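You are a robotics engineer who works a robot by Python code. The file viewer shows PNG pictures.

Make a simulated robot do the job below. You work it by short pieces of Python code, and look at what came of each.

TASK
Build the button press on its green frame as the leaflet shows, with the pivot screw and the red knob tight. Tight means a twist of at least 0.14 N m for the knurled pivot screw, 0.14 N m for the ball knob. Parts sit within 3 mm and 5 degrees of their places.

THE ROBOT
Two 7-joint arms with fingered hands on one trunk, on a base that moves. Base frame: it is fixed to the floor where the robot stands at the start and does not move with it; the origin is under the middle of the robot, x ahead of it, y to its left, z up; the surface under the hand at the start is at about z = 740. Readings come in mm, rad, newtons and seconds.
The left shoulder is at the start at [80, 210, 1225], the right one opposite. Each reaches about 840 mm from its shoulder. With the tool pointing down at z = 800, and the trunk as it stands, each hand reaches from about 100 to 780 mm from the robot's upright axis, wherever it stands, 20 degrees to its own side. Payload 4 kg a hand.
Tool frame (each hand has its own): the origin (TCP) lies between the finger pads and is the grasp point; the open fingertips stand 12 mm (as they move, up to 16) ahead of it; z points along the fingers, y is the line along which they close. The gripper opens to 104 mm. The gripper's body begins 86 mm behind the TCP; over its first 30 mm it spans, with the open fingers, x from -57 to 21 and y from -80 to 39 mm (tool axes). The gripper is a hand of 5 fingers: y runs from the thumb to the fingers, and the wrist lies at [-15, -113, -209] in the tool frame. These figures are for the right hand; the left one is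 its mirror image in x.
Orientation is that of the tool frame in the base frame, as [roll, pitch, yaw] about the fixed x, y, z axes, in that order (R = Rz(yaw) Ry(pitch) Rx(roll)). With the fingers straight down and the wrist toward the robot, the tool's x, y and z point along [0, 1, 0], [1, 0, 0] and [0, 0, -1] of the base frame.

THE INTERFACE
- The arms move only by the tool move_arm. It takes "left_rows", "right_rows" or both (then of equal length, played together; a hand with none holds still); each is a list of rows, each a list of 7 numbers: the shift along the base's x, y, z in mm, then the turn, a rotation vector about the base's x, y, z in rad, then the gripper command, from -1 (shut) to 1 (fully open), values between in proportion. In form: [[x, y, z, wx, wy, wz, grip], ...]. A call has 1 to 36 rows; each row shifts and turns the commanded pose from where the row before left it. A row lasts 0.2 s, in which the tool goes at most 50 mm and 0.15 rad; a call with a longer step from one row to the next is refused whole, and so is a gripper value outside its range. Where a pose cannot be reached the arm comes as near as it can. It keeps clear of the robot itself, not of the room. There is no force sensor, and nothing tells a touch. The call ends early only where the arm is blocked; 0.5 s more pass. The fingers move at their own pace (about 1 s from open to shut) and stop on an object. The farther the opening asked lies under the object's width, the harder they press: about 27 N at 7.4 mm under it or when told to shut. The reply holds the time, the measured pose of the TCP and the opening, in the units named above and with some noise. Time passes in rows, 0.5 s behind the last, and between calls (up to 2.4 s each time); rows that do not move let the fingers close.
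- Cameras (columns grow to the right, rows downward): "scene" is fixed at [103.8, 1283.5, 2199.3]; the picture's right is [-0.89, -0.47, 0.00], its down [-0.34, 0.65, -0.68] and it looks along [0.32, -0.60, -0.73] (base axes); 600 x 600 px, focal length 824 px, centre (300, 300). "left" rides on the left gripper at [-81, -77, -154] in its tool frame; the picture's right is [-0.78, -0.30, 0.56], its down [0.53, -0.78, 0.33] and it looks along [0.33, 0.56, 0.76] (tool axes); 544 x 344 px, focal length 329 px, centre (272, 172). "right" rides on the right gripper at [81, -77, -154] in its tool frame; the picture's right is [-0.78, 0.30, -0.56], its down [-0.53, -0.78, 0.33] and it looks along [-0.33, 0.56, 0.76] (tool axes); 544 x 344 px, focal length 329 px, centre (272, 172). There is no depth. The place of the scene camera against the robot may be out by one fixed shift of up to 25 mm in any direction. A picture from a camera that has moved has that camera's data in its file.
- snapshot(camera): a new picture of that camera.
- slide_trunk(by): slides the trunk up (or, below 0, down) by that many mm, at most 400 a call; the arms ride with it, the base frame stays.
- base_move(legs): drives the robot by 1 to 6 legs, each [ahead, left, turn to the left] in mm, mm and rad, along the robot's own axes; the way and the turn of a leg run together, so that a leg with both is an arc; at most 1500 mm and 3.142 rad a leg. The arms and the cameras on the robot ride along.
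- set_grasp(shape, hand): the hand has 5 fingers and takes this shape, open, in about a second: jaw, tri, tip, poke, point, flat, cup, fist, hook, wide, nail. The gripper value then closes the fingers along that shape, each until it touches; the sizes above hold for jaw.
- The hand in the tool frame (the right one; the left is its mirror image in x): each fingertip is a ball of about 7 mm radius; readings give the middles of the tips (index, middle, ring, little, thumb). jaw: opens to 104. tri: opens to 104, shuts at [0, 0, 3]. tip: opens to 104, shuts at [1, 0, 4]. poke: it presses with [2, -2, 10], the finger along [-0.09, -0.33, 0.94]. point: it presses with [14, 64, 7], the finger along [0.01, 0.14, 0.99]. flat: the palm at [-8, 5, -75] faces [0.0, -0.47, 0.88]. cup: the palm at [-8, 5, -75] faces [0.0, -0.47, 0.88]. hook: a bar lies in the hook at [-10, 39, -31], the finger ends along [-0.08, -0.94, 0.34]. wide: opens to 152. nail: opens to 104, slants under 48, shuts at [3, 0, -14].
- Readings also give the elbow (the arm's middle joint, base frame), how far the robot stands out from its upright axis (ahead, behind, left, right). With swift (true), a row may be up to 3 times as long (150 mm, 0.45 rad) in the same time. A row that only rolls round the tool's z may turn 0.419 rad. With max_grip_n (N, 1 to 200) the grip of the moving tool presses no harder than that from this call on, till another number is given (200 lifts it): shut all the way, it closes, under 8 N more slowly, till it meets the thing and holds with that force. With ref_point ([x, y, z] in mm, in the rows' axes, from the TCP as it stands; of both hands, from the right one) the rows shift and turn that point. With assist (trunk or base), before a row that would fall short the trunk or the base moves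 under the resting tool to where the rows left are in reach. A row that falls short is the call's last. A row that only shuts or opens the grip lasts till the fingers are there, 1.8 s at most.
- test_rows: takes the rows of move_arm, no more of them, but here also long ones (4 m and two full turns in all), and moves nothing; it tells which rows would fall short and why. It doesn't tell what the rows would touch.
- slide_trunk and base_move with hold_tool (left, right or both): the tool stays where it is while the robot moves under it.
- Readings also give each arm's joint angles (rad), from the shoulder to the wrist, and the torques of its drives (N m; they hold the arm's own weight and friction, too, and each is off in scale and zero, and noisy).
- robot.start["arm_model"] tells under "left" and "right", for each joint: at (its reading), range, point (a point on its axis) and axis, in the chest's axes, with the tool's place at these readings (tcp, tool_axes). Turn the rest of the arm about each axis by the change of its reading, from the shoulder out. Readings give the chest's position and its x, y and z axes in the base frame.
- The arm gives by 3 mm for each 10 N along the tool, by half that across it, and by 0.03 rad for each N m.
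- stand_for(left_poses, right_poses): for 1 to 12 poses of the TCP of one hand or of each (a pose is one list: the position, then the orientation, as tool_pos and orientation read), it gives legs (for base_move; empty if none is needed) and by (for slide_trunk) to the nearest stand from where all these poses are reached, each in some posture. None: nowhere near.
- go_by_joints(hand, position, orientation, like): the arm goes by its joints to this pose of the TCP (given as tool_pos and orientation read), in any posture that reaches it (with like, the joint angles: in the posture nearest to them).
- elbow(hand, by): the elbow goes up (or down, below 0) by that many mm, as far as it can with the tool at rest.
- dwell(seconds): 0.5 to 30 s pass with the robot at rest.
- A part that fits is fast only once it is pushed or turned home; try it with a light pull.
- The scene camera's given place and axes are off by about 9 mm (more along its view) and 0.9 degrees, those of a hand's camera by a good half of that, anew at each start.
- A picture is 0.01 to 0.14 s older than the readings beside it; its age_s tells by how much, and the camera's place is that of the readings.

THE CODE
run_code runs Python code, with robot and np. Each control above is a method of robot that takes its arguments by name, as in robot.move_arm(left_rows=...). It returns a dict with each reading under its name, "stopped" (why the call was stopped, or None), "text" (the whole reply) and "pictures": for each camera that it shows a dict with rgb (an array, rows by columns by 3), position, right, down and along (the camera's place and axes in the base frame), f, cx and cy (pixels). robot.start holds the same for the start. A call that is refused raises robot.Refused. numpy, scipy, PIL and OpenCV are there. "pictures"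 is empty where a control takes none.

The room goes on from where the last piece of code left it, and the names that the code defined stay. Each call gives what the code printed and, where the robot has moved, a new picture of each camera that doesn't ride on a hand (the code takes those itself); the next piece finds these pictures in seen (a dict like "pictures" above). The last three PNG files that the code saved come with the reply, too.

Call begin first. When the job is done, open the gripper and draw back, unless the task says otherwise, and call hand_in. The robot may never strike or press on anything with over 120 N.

Request:
begin()

```text
The code runs in /workdir/runs/start0.
time: 0.0
left_tool_pos: [425.0, 445.6, 1127.7]
left_orientation: [-3.141, 0.002, 1.571]
left_finger_gap: 103.7
left_shape: jaw
left_fingertips: [[-6.4, 57.8, 3.2], [10.3, 59.4, 3.8], [28.3, 60.7, 0.3], [43.0, 56.8, -18.9], [-0.3, -58.6, 2.1]]
left_joint angles: [1.134, 1.079, -0.386, 1.733, 0.932, -2.012, -0.117]
left_joint torques: [-0.19, 12.33, 2.62, 2.43, 0.01, 0.77, 0.1]
left_elbow: [180.9, 445.1, 1066.7]
right_tool_pos: [426.3, -339.2, 1112.9]
right_orientation: [3.141, 0.002, 1.57]
right_finger_gap: 103.7
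right_shape: jaw
right_fingertips: [[6.0, 58.4, 3.5], [-11.8, 58.6, 4.1], [-28.1, 59.1, 0.4], [-42.8, 56.6, -18.6], [-0.1, -59.8, 1.6]]
right_joint angles: [-0.482, 1.82, 1.321, 2.005, -1.253, -1.662, -1.504]
right_joint torques: [-0.3, 10.04, -4.4, -1.39, 0.95, -0.06, 0.01]
right_elbow: [328.0, -59.4, 1295.4]
trunk travel left (down, up): [-600.0, 240.0]
robot x, y, heading: [1.4, 0.2, -0.002]
stands out: [502.0, 270.0, 516.0, 403.0]
chest position: [3.7, 1.8, 1225.0]
chest axes: [[1.0, 0.0, -0.0024], [0.0, 1.0, -0.0011], [0.0024, 0.0011, 1.0]]
at 0 s; pictures: scene
```

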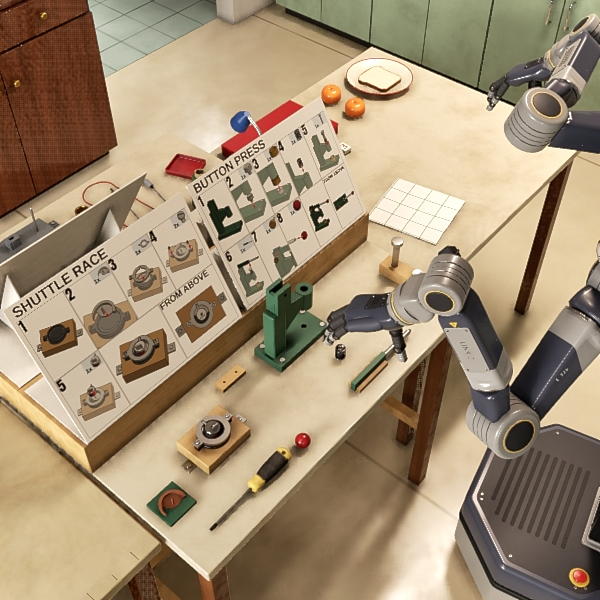

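```python
import numpy as np, cv2
from PIL import Image
print(robot.start.keys())
print(robot.start['arm_model'])
sc=robot.start['pictures']['scene']
print({k:v for k,v in sc.items() if k!='rgb'})
Image.fromarray(sc['rgb']).resize((1500,1500),Image.LANCZOS).save('scene.png')
for c in ['left','right']:
    r=robot.snapshot(camera=c)
    p=r['pictures'][c]
    print({k:v for k,v in p.items() if k!='rgb'})
    Image.fromarray(p['rgb']).resize((1088,688),Image.LANCZOS).save(c+'.png')
print(r['text'])
```

```text
dict_keys(['stopped', 'text', 'time', 'left_tool_pos', 'left_orientation', 'left_finger_gap', 'left_shape', 'left_fingertips', 'left_joint angles', 'left_joint torques', 'left_elbow', 'right_tool_pos', 'right_orientation', 'right_finger_gap', 'right_shape', 'right_fingertips', 'right_joint angles', 'right_joint torques', 'right_elbow', 'trunk travel left (down, up)', 'robot x, y, heading', 'stands out', 'chest position', 'chest axes', 'pictures', 'arm_model'])
{'left': {'at': [1.13464, 1.07826, -0.38485, 1.73346, 0.93131, -2.01324, -0.11746], 'range': [[-1.8675, 1.8675], [-1.15192, 2.16421], [-2.56563, 2.56563], [0.03491, 2.56563], [-2.86234, 2.86234], [-2.00713, 2.00713], [-3.00197, 3.00197]], 'point': [[76.9, 208.6, 70.5], [77.1, 208.7, 0.5], [110.7, 280.6, -41.9], [178.6, 443.7, -157.2], [213.3, 437.3, -65.7], [306.4, 458.7, 114.5], [348.7, 458.8, 58.8]], 'axis': [[-0.0024, -0.0011, 1.0], [0.9064, -0.4224, 0.0017], [-0.3733, -0.7991, 0.4712], [0.7658, -0.5521, -0.3296], [-0.4562, -0.1053, -0.8836], [0.0934, -0.9932, 0.0701], [-0.6045, -0.0006, 0.7966]], 'slides': [False, False, False, False, False, False, False], 'tcp': [420.6, 443.9, -94.3], 'tool_axes': [[-0.0001, 1.0, 0.0008], [1.0, 0.0, 0.0034], [0.0034, 0.0008, -1.0]]}, 'right': {'at': [-0.48119, 1.8209, 1.32209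, 2.00469, -1.25332, -1.66225, -1.505], 'range': [[-1.8675, 1.8675], [-1.15192, 2.16421], [-2.56563, 2.56563], [0.03491, 2.56563], [-2.86234, 2.86234], [-2.00713, 2.00713], [-3.00197, 3.00197]], 'point': [[76.9, -211.4, 70.1], [77.1, -211.3, 0.1], [154.3, -171.0, 22.6], [326.7, -59.1, 70.3], [307.5, -155.2, 74.4], [306.8, -357.9, 97.2], [349.2, -357.9, 41.4]], 'axis': [[0.0024, 0.0011, -1.0], [0.4628, -0.8865, 0.0002], [0.8583, 0.4481, 0.25], [0.3288, -0.1063, -0.9384], [-0.0033, -0.9938, 0.1114], [-0.7946, -0.065, -0.6037], [0.6049, 0.0006, -0.7963]], 'slides': [False, False, False, False, False, False, False], 'tcp': [421.1, -342.7, -111.6], 'tool_axes': [[0.0003, 1.0, 0.0009], [1.0, -0.0003, 0.0039], [0.0039, 0.0009, -1.0]]}}
{'position': array([ 103.8, 1283.5, 2199.3]), 'right': array([-0.8851, -0.4653,  0.    ]), 'down': array([-0.341 ,  0.6486, -0.6805]), 'along': array([ 0.3166, -0.6023, -0.7328]), 'f': 824.2, 'cx': 300.0, 'cy': 300.0, 'age_s': 0.114}
{'position': array([ 350.1,  366.3, 1280.8]), 'right': array([-0.2968, -0.7769, -0.5553]), 'down': array([-0.7776,  0.5341, -0.3317]), 'along': array([ 0.5543,  0.3333, -0.7627]), 'f': 329.4, 'cx': 272.0, 'cy': 172.0, 'age_s': 0.113}
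{'position': array([ 349.4, -258.7, 1266. ]), 'right': array([ 0.2953, -0.7762,  0.557 ]), 'down': array([-0.7775, -0.5341, -0.3322]), 'along': array([ 0.5553, -0.3349, -0.7612]), 'f': 329.4, 'cx': 272.0, 'cy': 172.0, 'age_s': 0.09}
taken
at 0 s; pictures: scene.png, left.png, right.png
```

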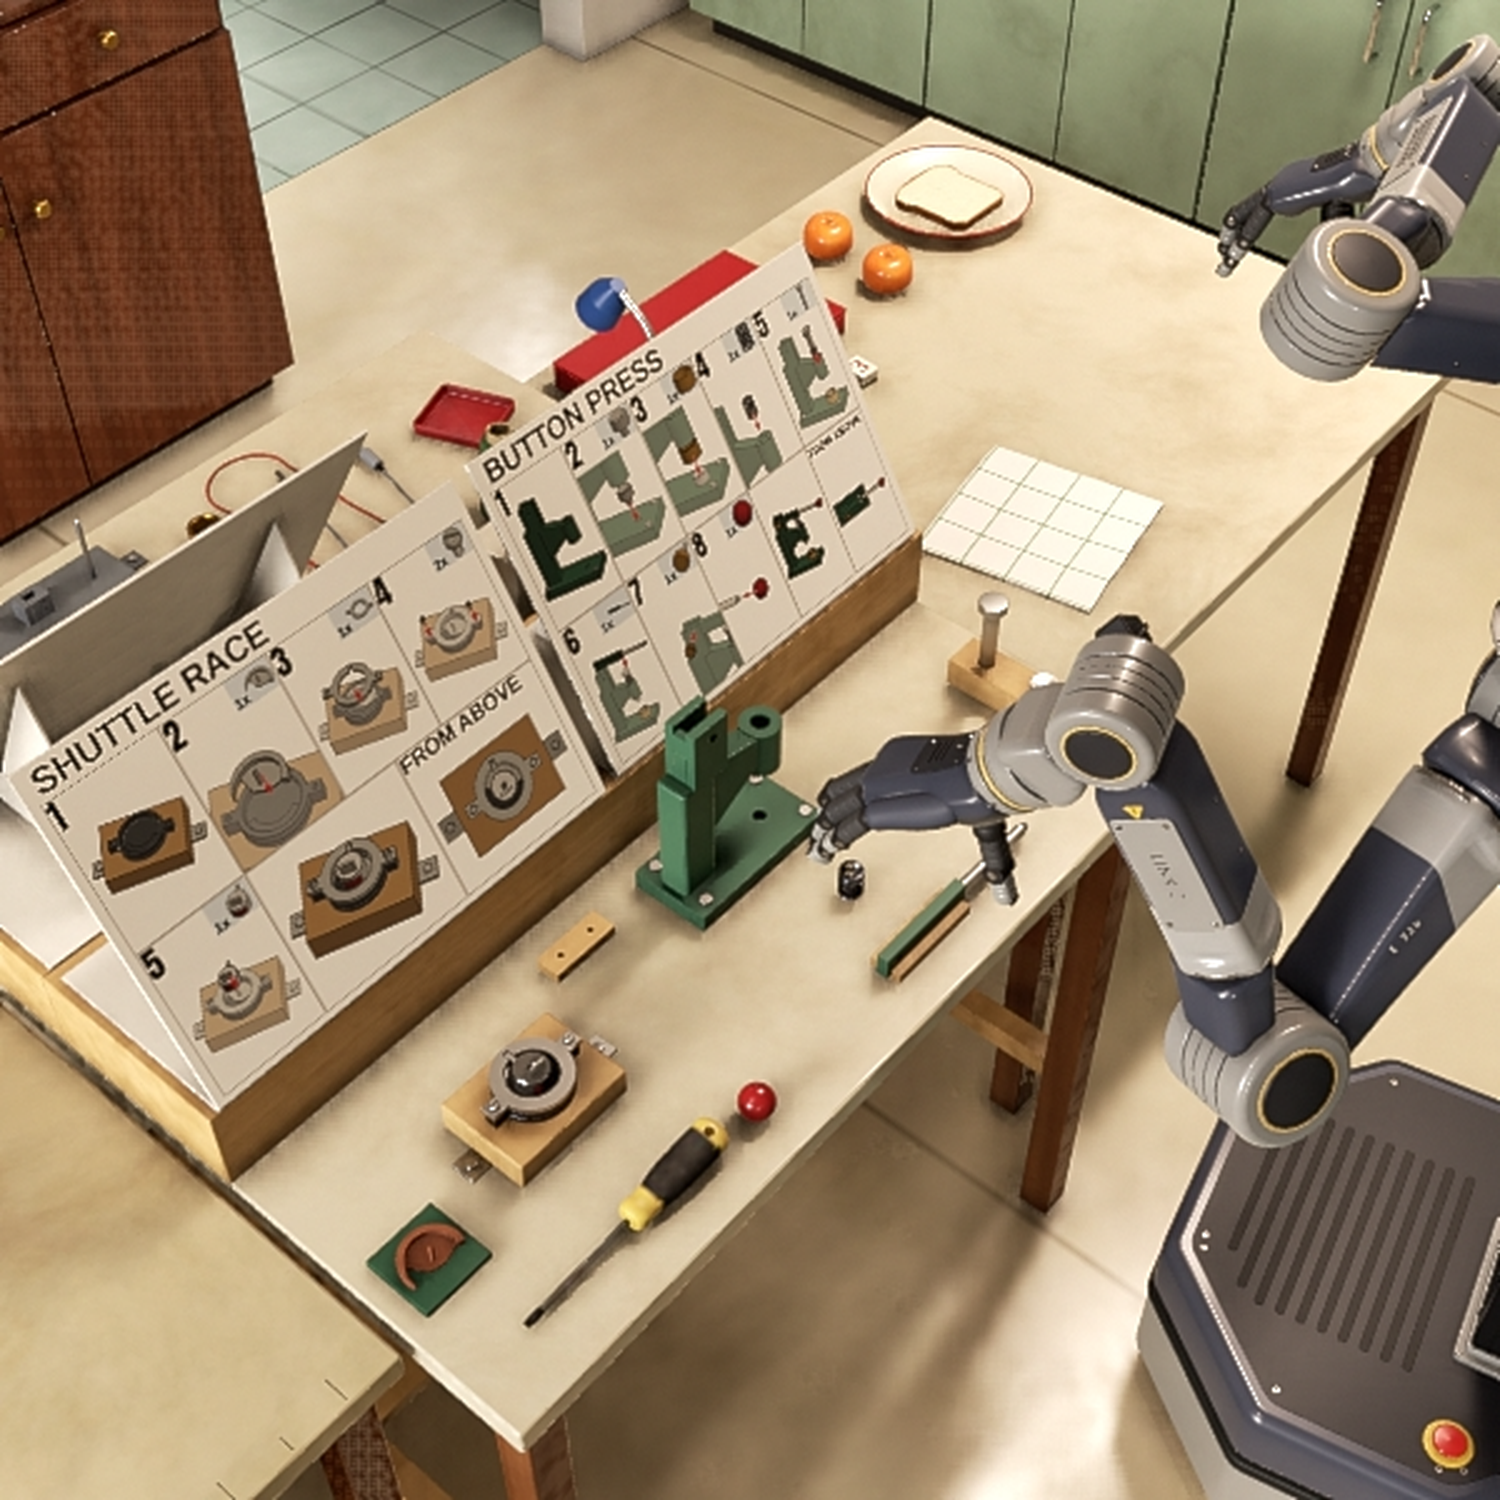

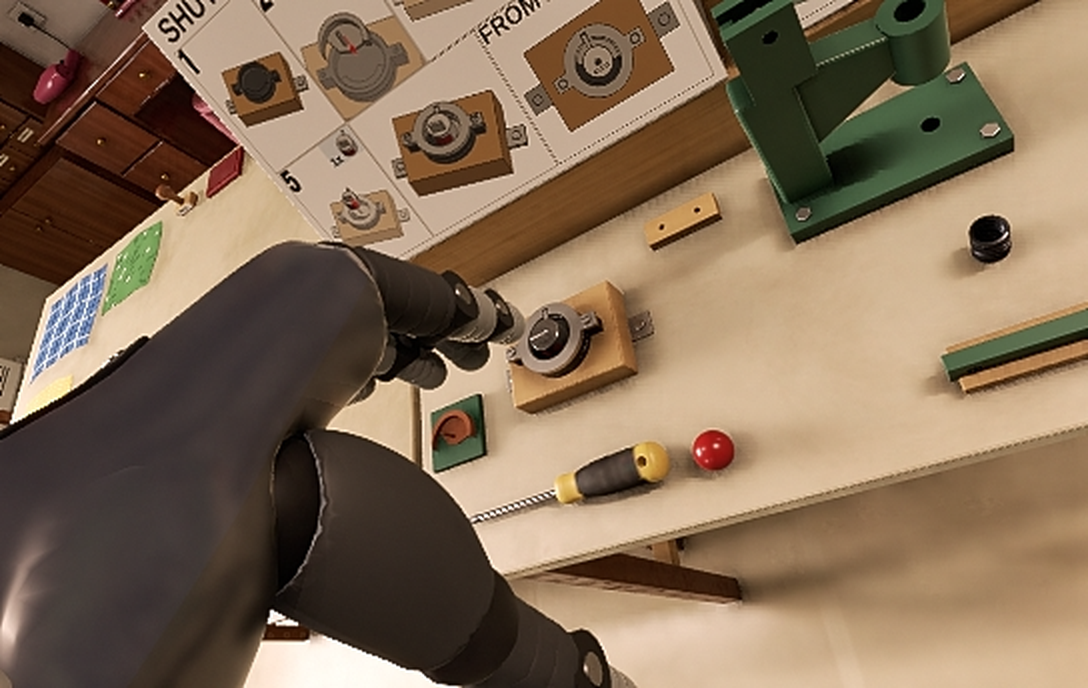

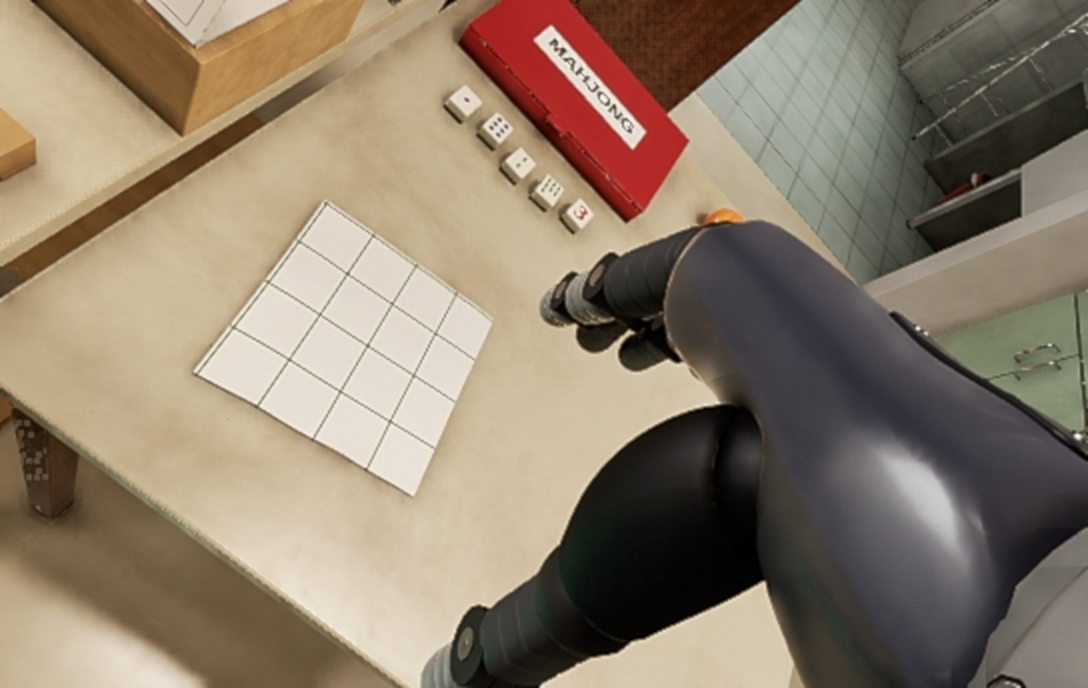

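```python
from scipy.spatial.transform import Rotation as Rot
np.set_printoptions(precision=3,suppress=True,linewidth=150)
S={'last':robot.start}
def ray(p,u,v):
    d=np.array(p['along'])+(u-p['cx'])/p['f']*np.array(p['right'])+(v-p['cy'])/p['f']*np.array(p['down'])
    return np.array(p['position'],float),d/np.linalg.norm(d)
def onz(p,u,v,z):
    o,d=ray(p,u,v); return o+d*(z-o[2])/d[2]
def proj(p,X):
    X=np.array(X,float)-np.array(p['position']); z=X@np.array(p['along'])
    return np.stack([p['cx']+p['f']*(X@np.array(p['right']))/z,p['cy']+p['f']*(X@np.array(p['down']))/z],-1)
def tri(obs):
    A=np.zeros((3,3));b=np.zeros(3)
    for p,u,v in obs:
        o,d=ray(p,u,v);M=np.eye(3)-np.outer(d,d);A+=M;b+=M@o
    X=np.linalg.solve(A,b)
    return X,[np.round(proj(p,X)-[u,v],1) for p,u,v in obs]
def rpy2R(o): return Rot.from_euler('xyz',o).as_matrix()
def R2rpy(R): return Rot.from_matrix(R).as_euler('xyz')
def pose(h,r=None):
    r=r or S['last']; return np.array(r[h+'_tool_pos'],float),rpy2R(r[h+'_orientation'])
PICS={}
def snap(c,name=None,scale=2):
    r=robot.snapshot(camera=c); p=r['pictures'][c]
    if c!='scene' and c+'_tool_pos' in r: 
        S['last']=r
    if c!='scene':
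        p['tool']=pose(c)
    if name:
        PICS[name]=p
        h,w=p['rgb'].shape[:2]
        Image.fromarray(p['rgb']).resize((int(w*scale),int(h*scale)),Image.LANCZOS).save(name+'.png')
    return p
def crop(p,box,name,scale=4):
    im=Image.fromarray(p['rgb']).crop(box); im.resize((im.width*scale,im.height*scale),Image.BICUBIC).save(name+'.png')
r=robot.snapshot(camera='left');print(r.keys())
L0=r['pictures']['left']
for n,(u,v,z) in dict(frame1=(280,371,740),frame2=(331,327,740),frame3=(254,356,740),spring=(341,356,740),ball=(302,441,755),lever0=(352,388,745),lever1=(408,332,750),block=(398,268,760),leafbl=(245,313,800),leafbr=(367,213,800),tablecorner=(208,575,740),holeblock=(231,378,750),tableedge=(440,340,740)).items():
    print(n,onz(sc,u,v,z))
print(tri([(sc,302.4,440.5),(L0,356.5,225)]))
print(tri([(sc,340.5,351),(L0,495,119)]))
print(tri([(sc,303.7,326),(L0,465,62)]))
print(tri([(sc,304.2,288.5),(L0,454.5,5)]))
```

```text
dict_keys(['stopped', 'text', 'taken', 'pictures'])
frame1 [673.016 296.764 740.   ]
frame2 [629.738 126.729 740.   ]
frame3 [745.993 286.461 740.   ]
spring [570.982 194.457 740.   ]
ball [539.387 445.935 755.   ]
lever0 [508.875 268.044 745.   ]
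lever1 [461.496  65.432 750.   ]
block [ 561.436 -107.772  760.   ]
leafbl [800.662 227.684 800.   ]
leafbr [ 697.937 -216.614  800.   ]
tablecorner [562.365 775.781 740.   ]
holeblock [755.416 370.935 750.   ]
tableedge [389.069  45.178 740.   ]
(array([523.879, 474.886, 807.578]), [array([-0.2, -0.1]), array([0.2, 0.3])])
(array([548.459, 250.87 , 831.378]), [array([0.1, 0.1]), array([-0.1, -0.1])])
(array([648.898, 225.964, 829.847]), [array([0.7, 1.3]), array([-0.3, -2.3])])
(array([649.055, 224.51 , 944.015]), [array([0.6, 2.7]), array([ 0.4, -5.4])])
at 0 s; pictures: none, as the robot has not moved
```

```python
CAM={'left':dict(t=np.array([-81,-77,-154.])),'right':dict(t=np.array([81,-77,-154.]))}
for h in CAM:
    p=robot.snapshot(camera=h)['pictures'][h]; P,R=pose(h)
    CAM[h]['t']=R.T@(p['position']-P); CAM[h]['R']=R.T@np.stack([p['right'],p['down'],p['along']],1)
    print(CAM[h])
G={'left':1.0,'right':1.0}
CMD={h:pose(h) for h in G}
def upd(r):
    S['last']=r
    if r.get('stopped'): print('STOPPED:',r['stopped'])
    return r
def mkrows(P0,R0,P1,R1,g,step=40,astep=0.12,n=None):
    dP=np.array(P1,float)-P0; w=Rot.from_matrix(R1@R0.T).as_rotvec()
    if n is None: n=max(1,int(np.ceil(max(np.linalg.norm(dP)/step,np.linalg.norm(w)/astep))))
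    return [list(map(float,np.r_[dP/n,w/n,g])) for i in range(n)]
def show(h):
    r=S['last'];print(h,'pos',r[h+'_tool_pos'],'ori',r[h+'_orientation'],'gap',r[h+'_finger_gap'],'q',r[h+'_joint angles'],'t',r['time'])
def move(h,P=None,R=None,g=None,step=40,astep=0.12,n=None,quiet=False,**kw):
    P0,R0=pose(h)
    if P is None:P=P0
    if R is None:R=R0
    if g is not None:G[h]=g
    rows=mkrows(P0,R0,P,R,G[h],step,astep,n)
    for i in range(0,len(rows),36):
        r=upd(robot.move_arm(**{h+'_rows':rows[i:i+36]},**kw))
        if r.get('stopped'):break
    P1,R1=pose(h)
    if not quiet:
        show(h);print('  err',P1-P,Rot.from_matrix(R1@R.T).as_rotvec())
    return r
def test(h,P,R):
    P0,R0=pose(h)
    r=robot.test_rows(**{h+'_rows':mkrows(P0,R0,P,R,G[h],150,0.4)});return r['text']
def look(h,C,T,roll=0):
    a=np.array(T,float)-C;a/=np.linalg.norm(a)
    rt=np.cross(a,[0,0,1.]);rt/=np.linalg.norm(rt);dn=np.cross(a,rt)
    Rc=np.stack([rt,dn,a],1)@Rot.from_euler('z',roll).as_matrix()
    R=Rc@CAM[h]['R'].T
    return np.array(C,float)-R@CAM[h]['t'],R
for n,(u,v,z) in dict(leafbl=(245,313,860),leafbr=(367,213,860),leaftl=(186,186,1090),leaftr=(322,97,1090),tablecorner=(208,575,795),tableedge=(440,340,795),block=(398,268,815)).items():
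    print(n,onz(sc,u,v,z))
for roll in [0,0.3,0.6]:
    P,R=look('left',np.array([470,150,1230.]),[760,130,960],roll);print(P,R2rpy(R),R);print(test('left',P,R))
```

```text
{'t': array([ -79.591,  -75.007, -152.897]), 'R': array([[-0.776,  0.535,  0.335],
       [-0.297, -0.777,  0.555],
       [ 0.557,  0.331,  0.762]])}
{'t': array([  80.132,  -76.873, -153.306]), 'R': array([[-0.777, -0.534, -0.333],
       [ 0.296, -0.777,  0.555],
       [-0.555,  0.333,  0.762]])}
leafbl [770.782 272.956 860.   ]
leafbr [ 672.461 -152.292  860.   ]
leaftl [ 948.25   193.345 1090.   ]
leaftr [ 843.661 -236.545 1090.   ]
tablecorner [545.082 794.917 795.   ]
tableedge [378.317  91.85  795.   ]
block [543.948 -54.607 815.   ]
[ 581.249  141.147 1078.723] [2.894 0.668 1.654] [[-0.065  0.954  0.294]
 [ 0.782  0.232 -0.579]
 [-0.62   0.192 -0.761]]
every row is in reach
left fingertips at the last pose, as now bent (base frame): [[638.0, 148.0, 1092.0], [638.0, 161.0, 1081.0], [636.0, 176.0, 1074.0], [627.0, 198.0, 1078.0], [525.0, 126.0, 1067.0]]
[ 582.784  151.431 1079.61 ] [2.883 0.449 1.443] [[ 0.115  0.973  0.2  ]
 [ 0.893 -0.013 -0.449]
 [-0.434  0.231 -0.871]]
every row is in reach
left fingertips at the last pose, as now bent (base frame): [[639.0, 143.0, 1094.0], [642.0, 158.0, 1086.0], [644.0, 175.0, 1082.0], [639.0, 197.0, 1092.0], [526.0, 151.0, 1065.0]]
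[ 586.305  160.755 1082.701] [2.919 0.232 1.25 ] [[ 0.307  0.941  0.139]
 [ 0.923 -0.259 -0.283]
 [-0.23   0.215 -0.949]]
every row is in reach
left fingertips at the last pose, as now bent (base frame): [[639.0, 139.0, 1095.0], [646.0, 154.0, 1090.0], [651.0, 171.0, 1090.0], [650.0, 191.0, 1104.0], [531.0, 175.0, 1069.0]]
at 0 s; pictures: scene
```

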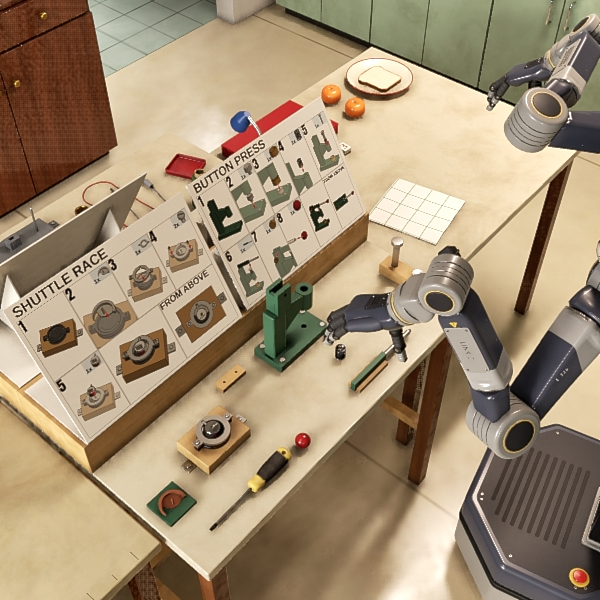

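```python
P,R=look('left',np.array([480,170,1260.]),[800,130,950],0.1);print(P)
move('left',P,R)
p=snap('left','l1',2.5)
```

```text
[ 588.47   158.771 1106.874]
left pos [587.9, 155.6, 1109.4] ori [2.905, 0.593, 1.542] gap 103.7 q [0.675, 0.901, -0.679, 1.745, 0.831, -1.344, 0.668] t 2.9
  err [-0.57  -3.171  2.526] [0.001 0.    0.006]
at 3 s; pictures: scene, l1.png
```

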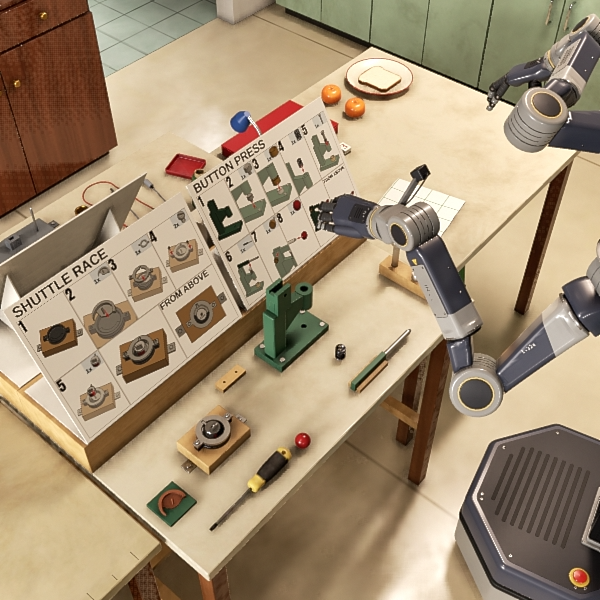

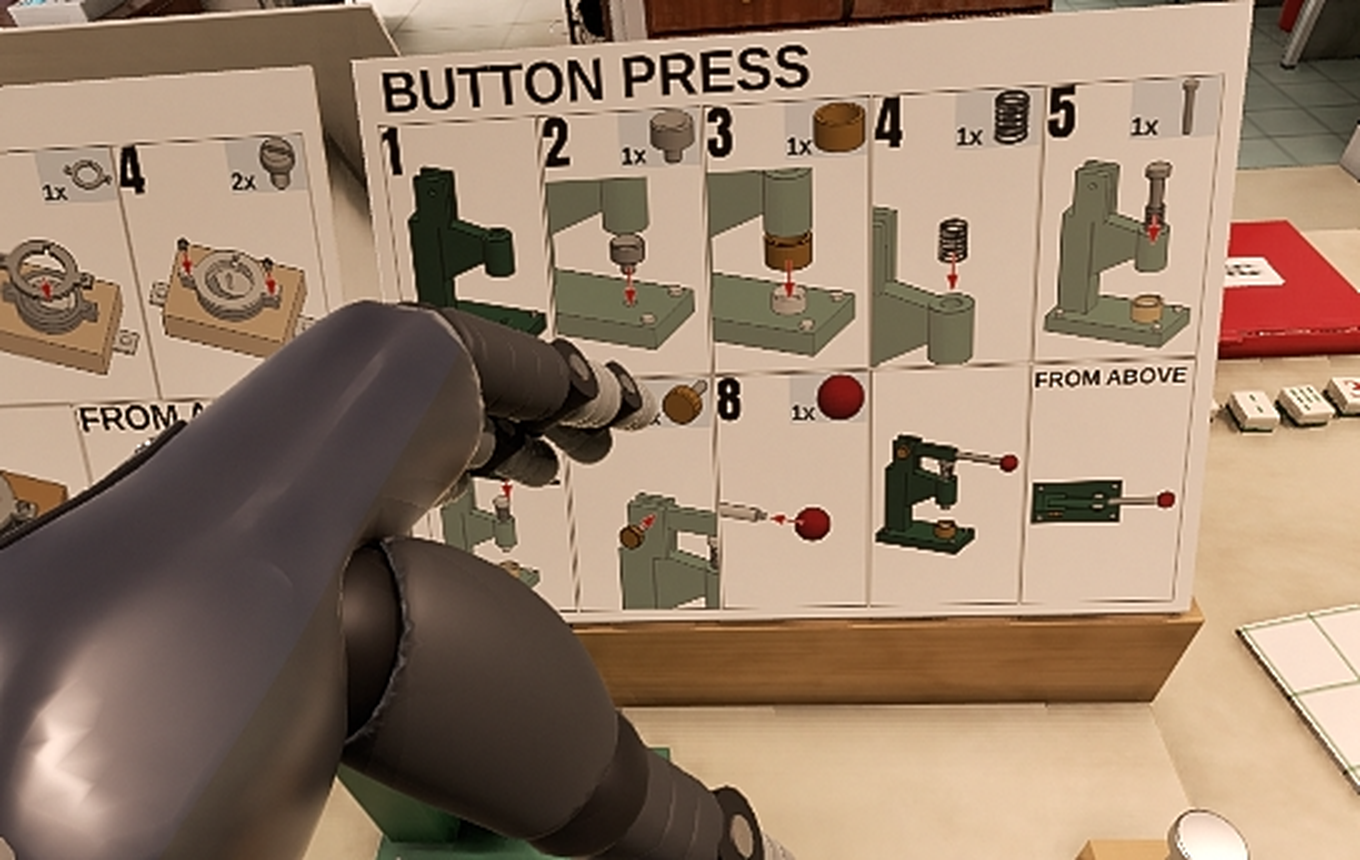

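```python
P,R=look('left',np.array([560,240,1210.]),[800,220,900],0.1);print(P)
move('left',P,R)
p=snap('left','l2',2.5)
print(tri([(PICS['l1'],352/2.5,60/2.5),(sc,186,186)]))
```

```text
[ 645.707  235.177 1042.756]
left pos [642.2, 237.4, 1042.5] ori [3.079, 0.583, 1.661] gap 103.7 q [0.695, 0.949, -0.635, 1.346, 0.942, -1.283, 0.396] t 4.0
  err [-3.507  2.223 -0.256] [-0.009  0.001 -0.012]
(array([ 906.303,  248.   , 1135.725]), [array([ 1.8, -6.5]), array([0.4, 3.8])])
at 4 s; pictures: scene, l2.png
```

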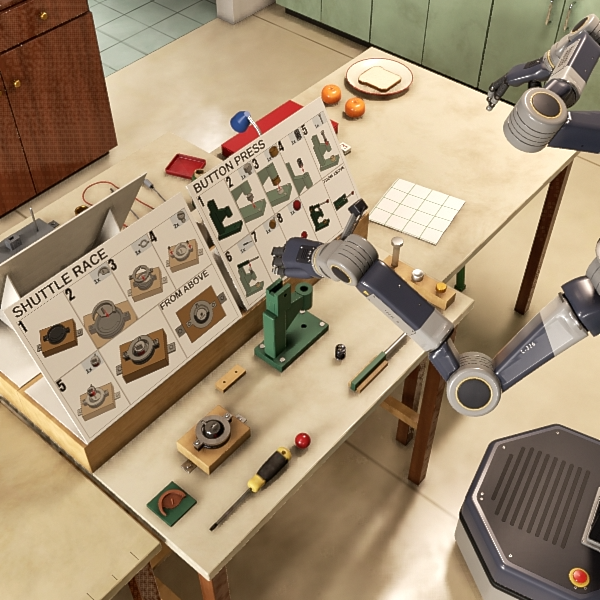

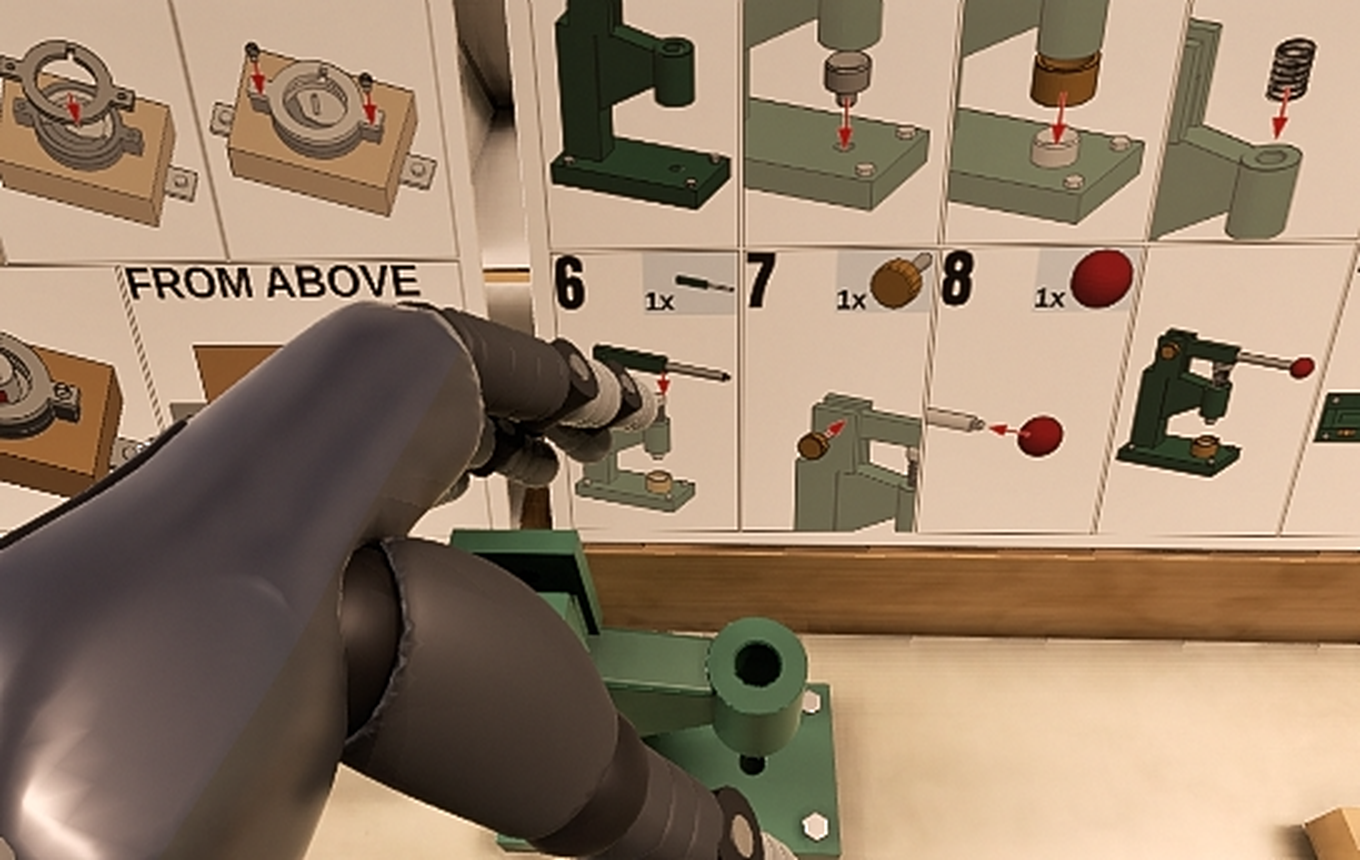

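```python
P,R=look('left',np.array([570,260,1240.]),[800,300,930],0.1);print(P)
move('left',P,R,step=25)
p=snap('left','l3',2.5)
P,R=look('left',np.array([400,50,1230.]),[560,100,800],0.1);print(P, R2rpy(R))
print(test('left',P,R))
move('left',P,R,step=30)
p=snap('left','l4',2.5)
```

```text
[ 651.663  276.549 1071.486]
left pos [654.7, 277.4, 1072.3] ori [3.092, 0.565, 1.942] gap 103.7 q [0.716, 1.011, -0.649, 1.396, 0.754, -1.314, 0.693] t 5.1
  err [3.037 0.851 0.814] [0.007 0.001 0.006]
[ 432.367   62.537 1045.244] [-2.882  0.497  2.225]
every row is in reach
left fingertips at the last pose, as now bent (base frame): [[486.0, 84.0, 1031.0], [478.0, 96.0, 1021.0], [469.0, 111.0, 1016.0], [457.0, 130.0, 1026.0], [384.0, 32.0, 1055.0]]
left pos [431.7, 62.3, 1041.7] ori [-2.88, 0.497, 2.227] gap 103.7 q [0.396, 0.77, -0.871, 2.171, 0.438, -2.011, 1.583] t 7.7
  err [-0.667 -0.237 -3.544] [-0.001  0.002  0.001]
at 8 s; pictures: scene, l3.png, l4.png
```

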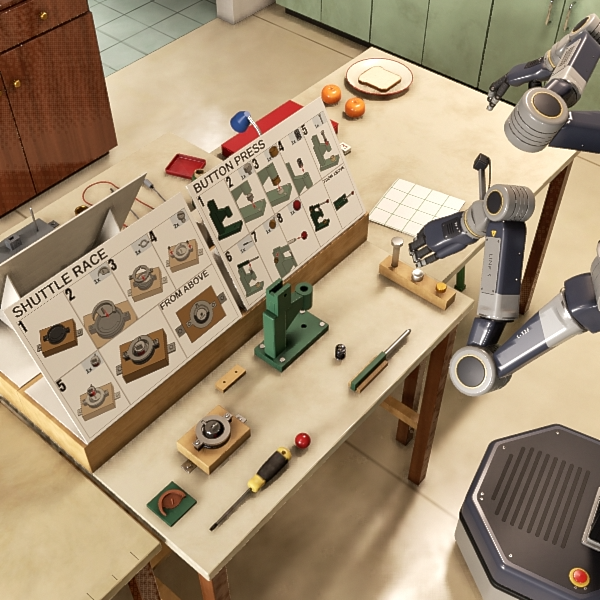

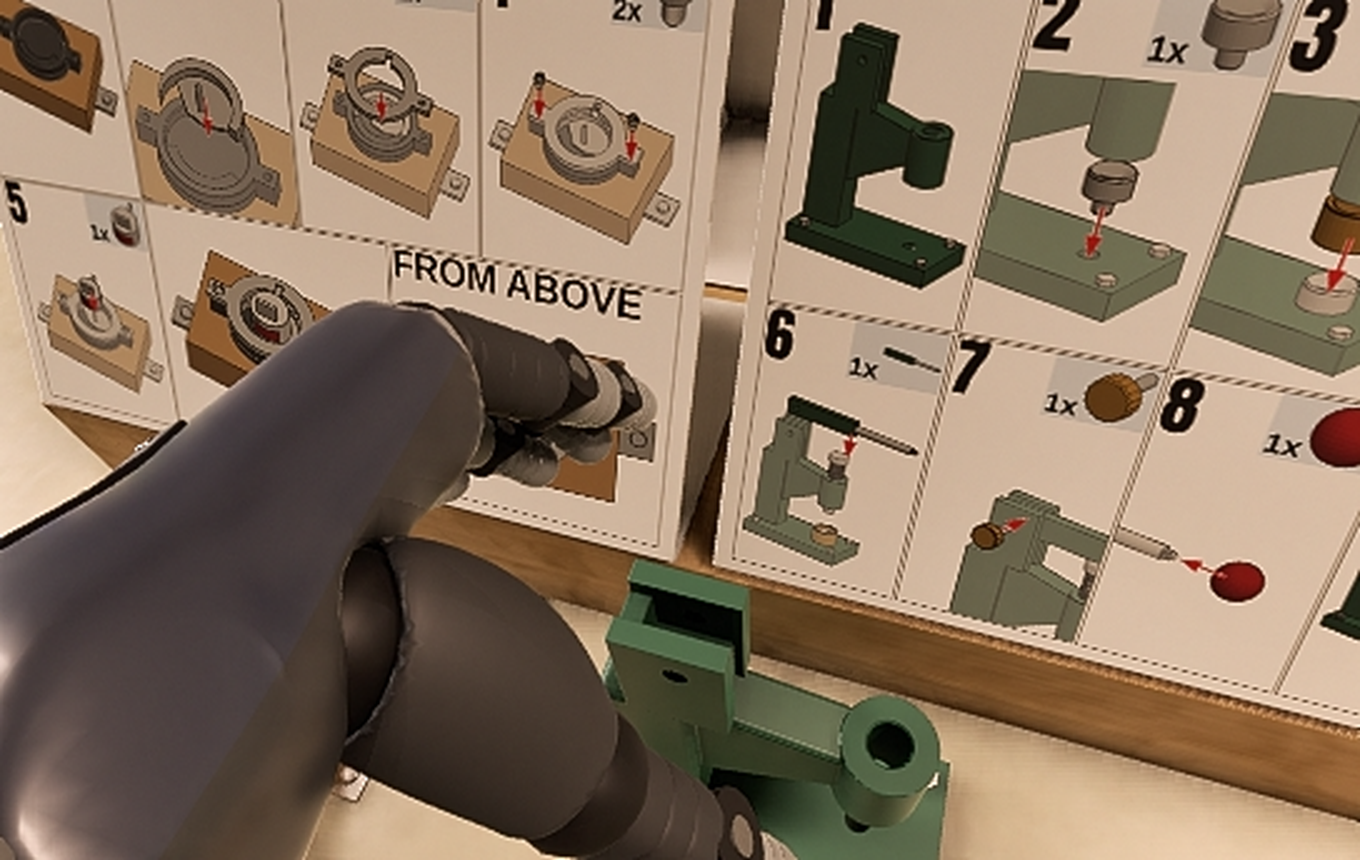

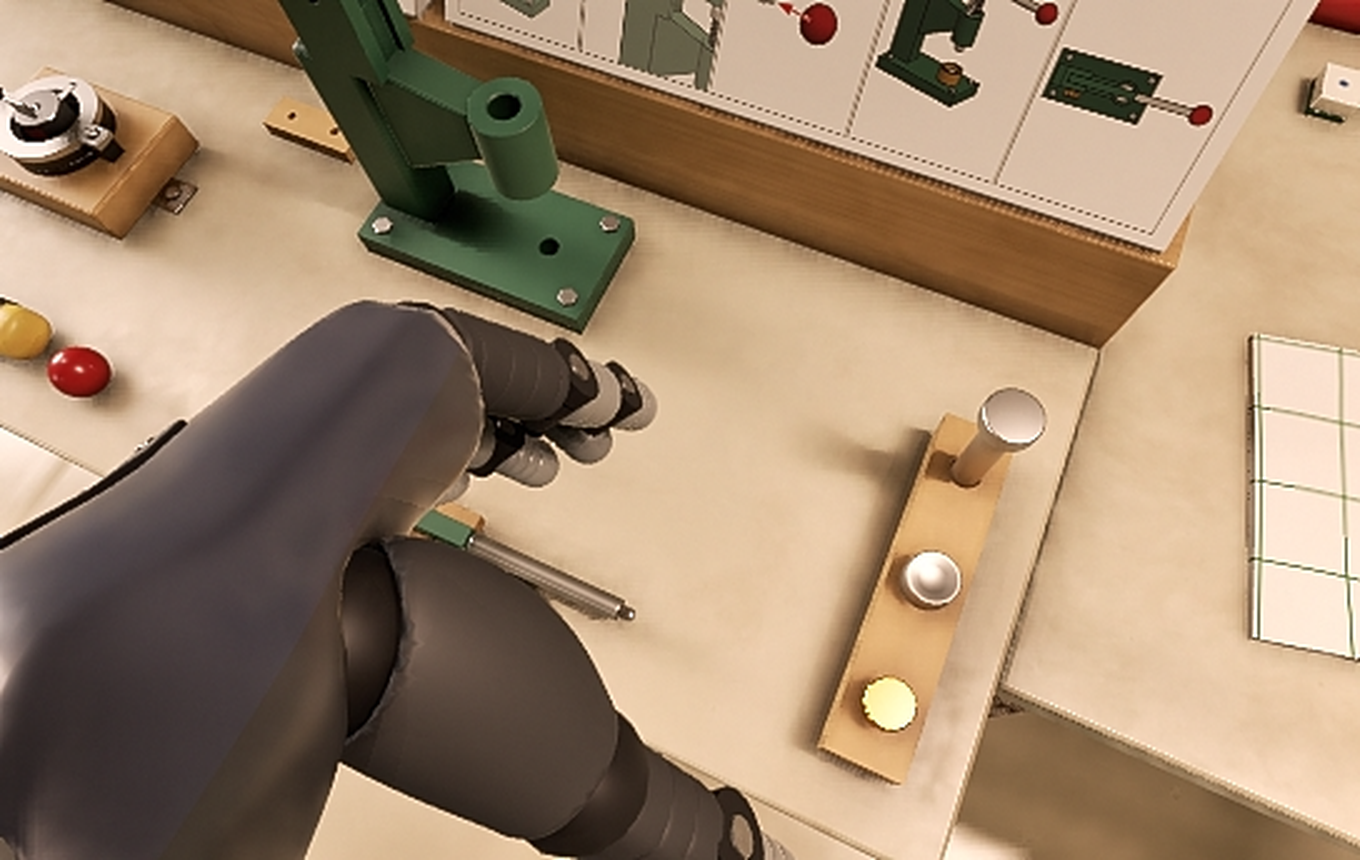

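```python
p=seen['scene']
crop(p,(220,200,480,420),'c1',5)
crop(p,(0,100,280,300),'c2',5)
crop(p,(80,340,340,600),'c3',4)
```

```text
at 8 s; pictures: c1.png, c2.png, c3.png
```

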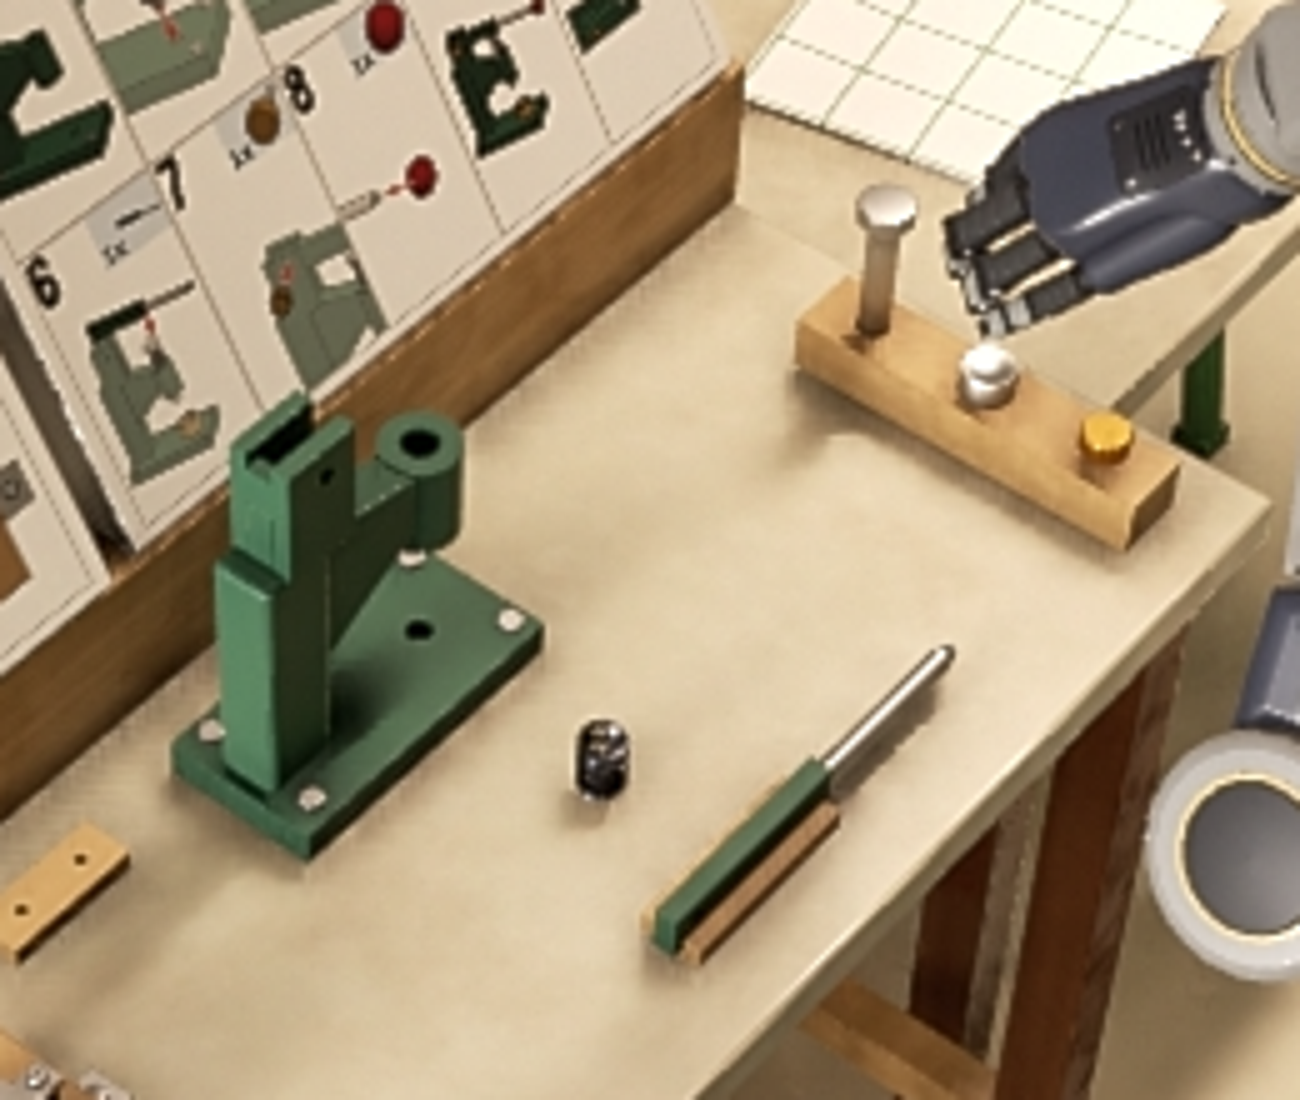

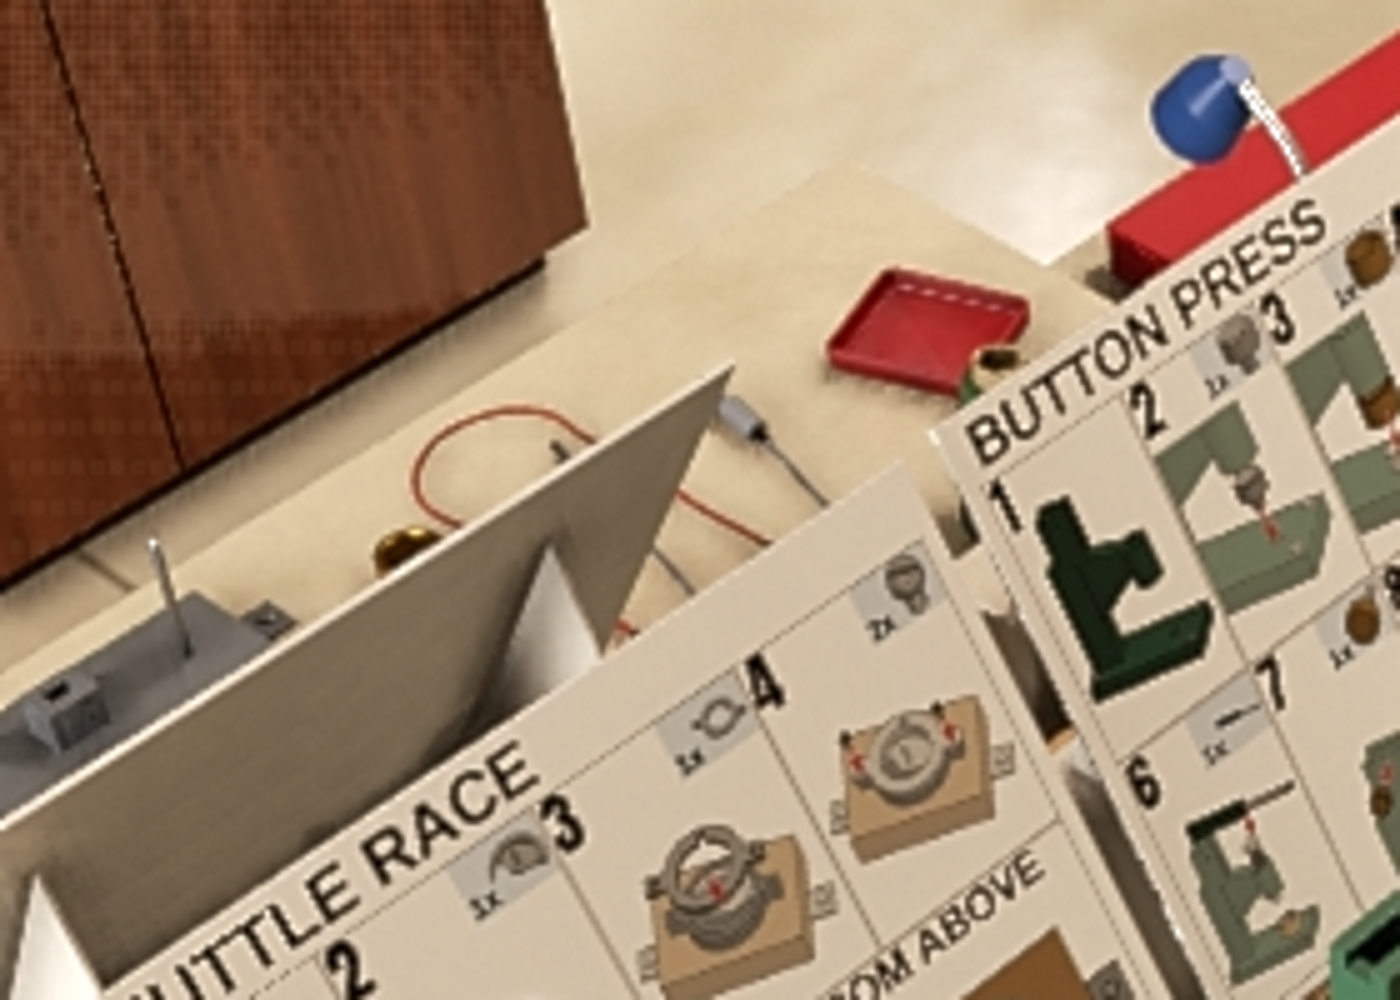

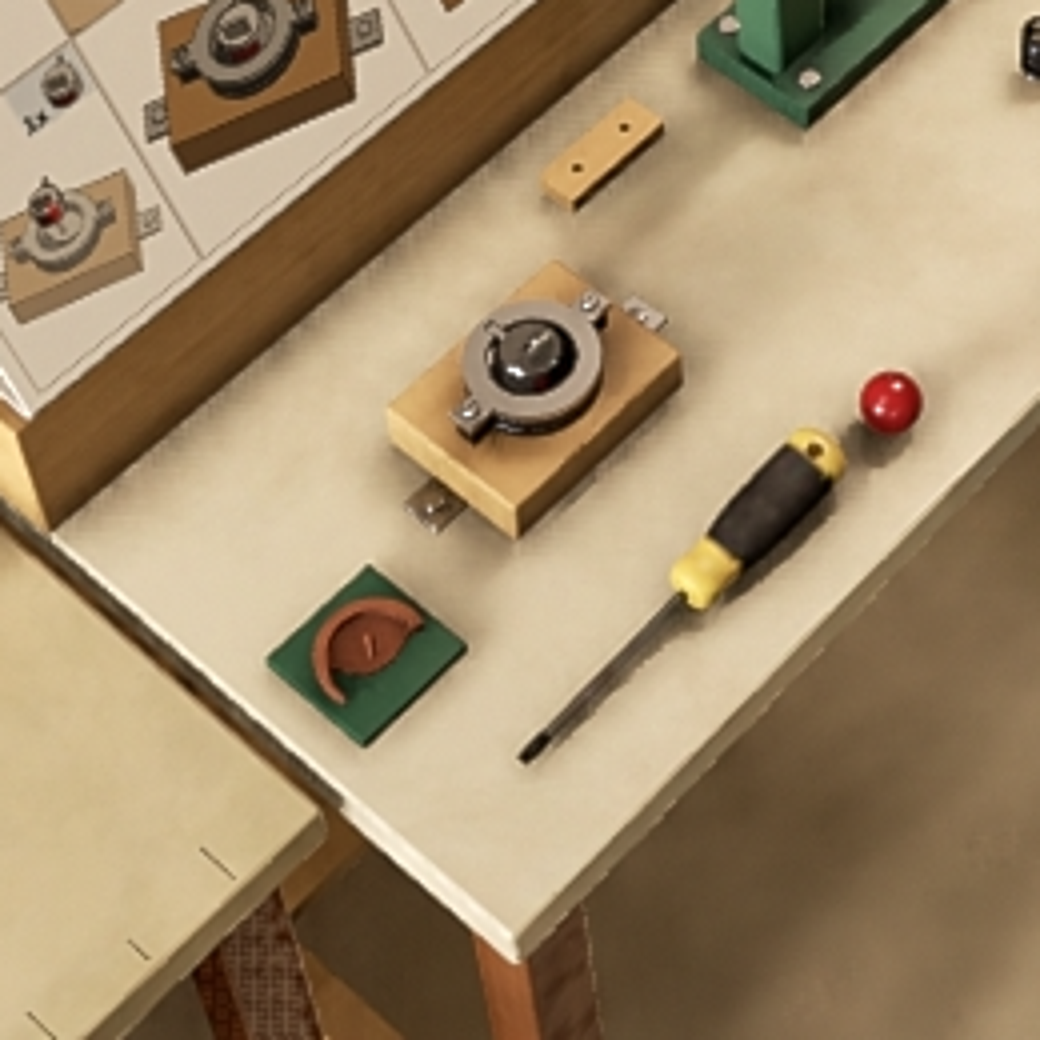

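```python
P,R=look('left',np.array([430,200,1330.]),[620,330,800],0.2);print(P, R2rpy(R))
print(test('left',P,R))
move('left',P,R,step=30)
p=snap('left','l5',2.5)
p=snap('right','r5',2.5)
```

```text
[ 461.409  228.491 1146.857] [-2.936  0.472  2.404]
every row is in reach
left fingertips at the last pose, as now bent (base frame): [[510.0, 262.0, 1138.0], [500.0, 272.0, 1129.0], [489.0, 285.0, 1124.0], [473.0, 300.0, 1135.0], [421.0, 188.0, 1157.0]]
left pos [462.5, 229.1, 1148.4] ori [-2.935, 0.47, 2.406] gap 103.7 q [1.038, 1.426, -0.93, 2.047, 1.175, -1.827, 1.703] t 9.9
  err [1.091 0.609 1.543] [0.001 0.002 0.001]
at 10 s; pictures: scene, l5.png, r5.png
```

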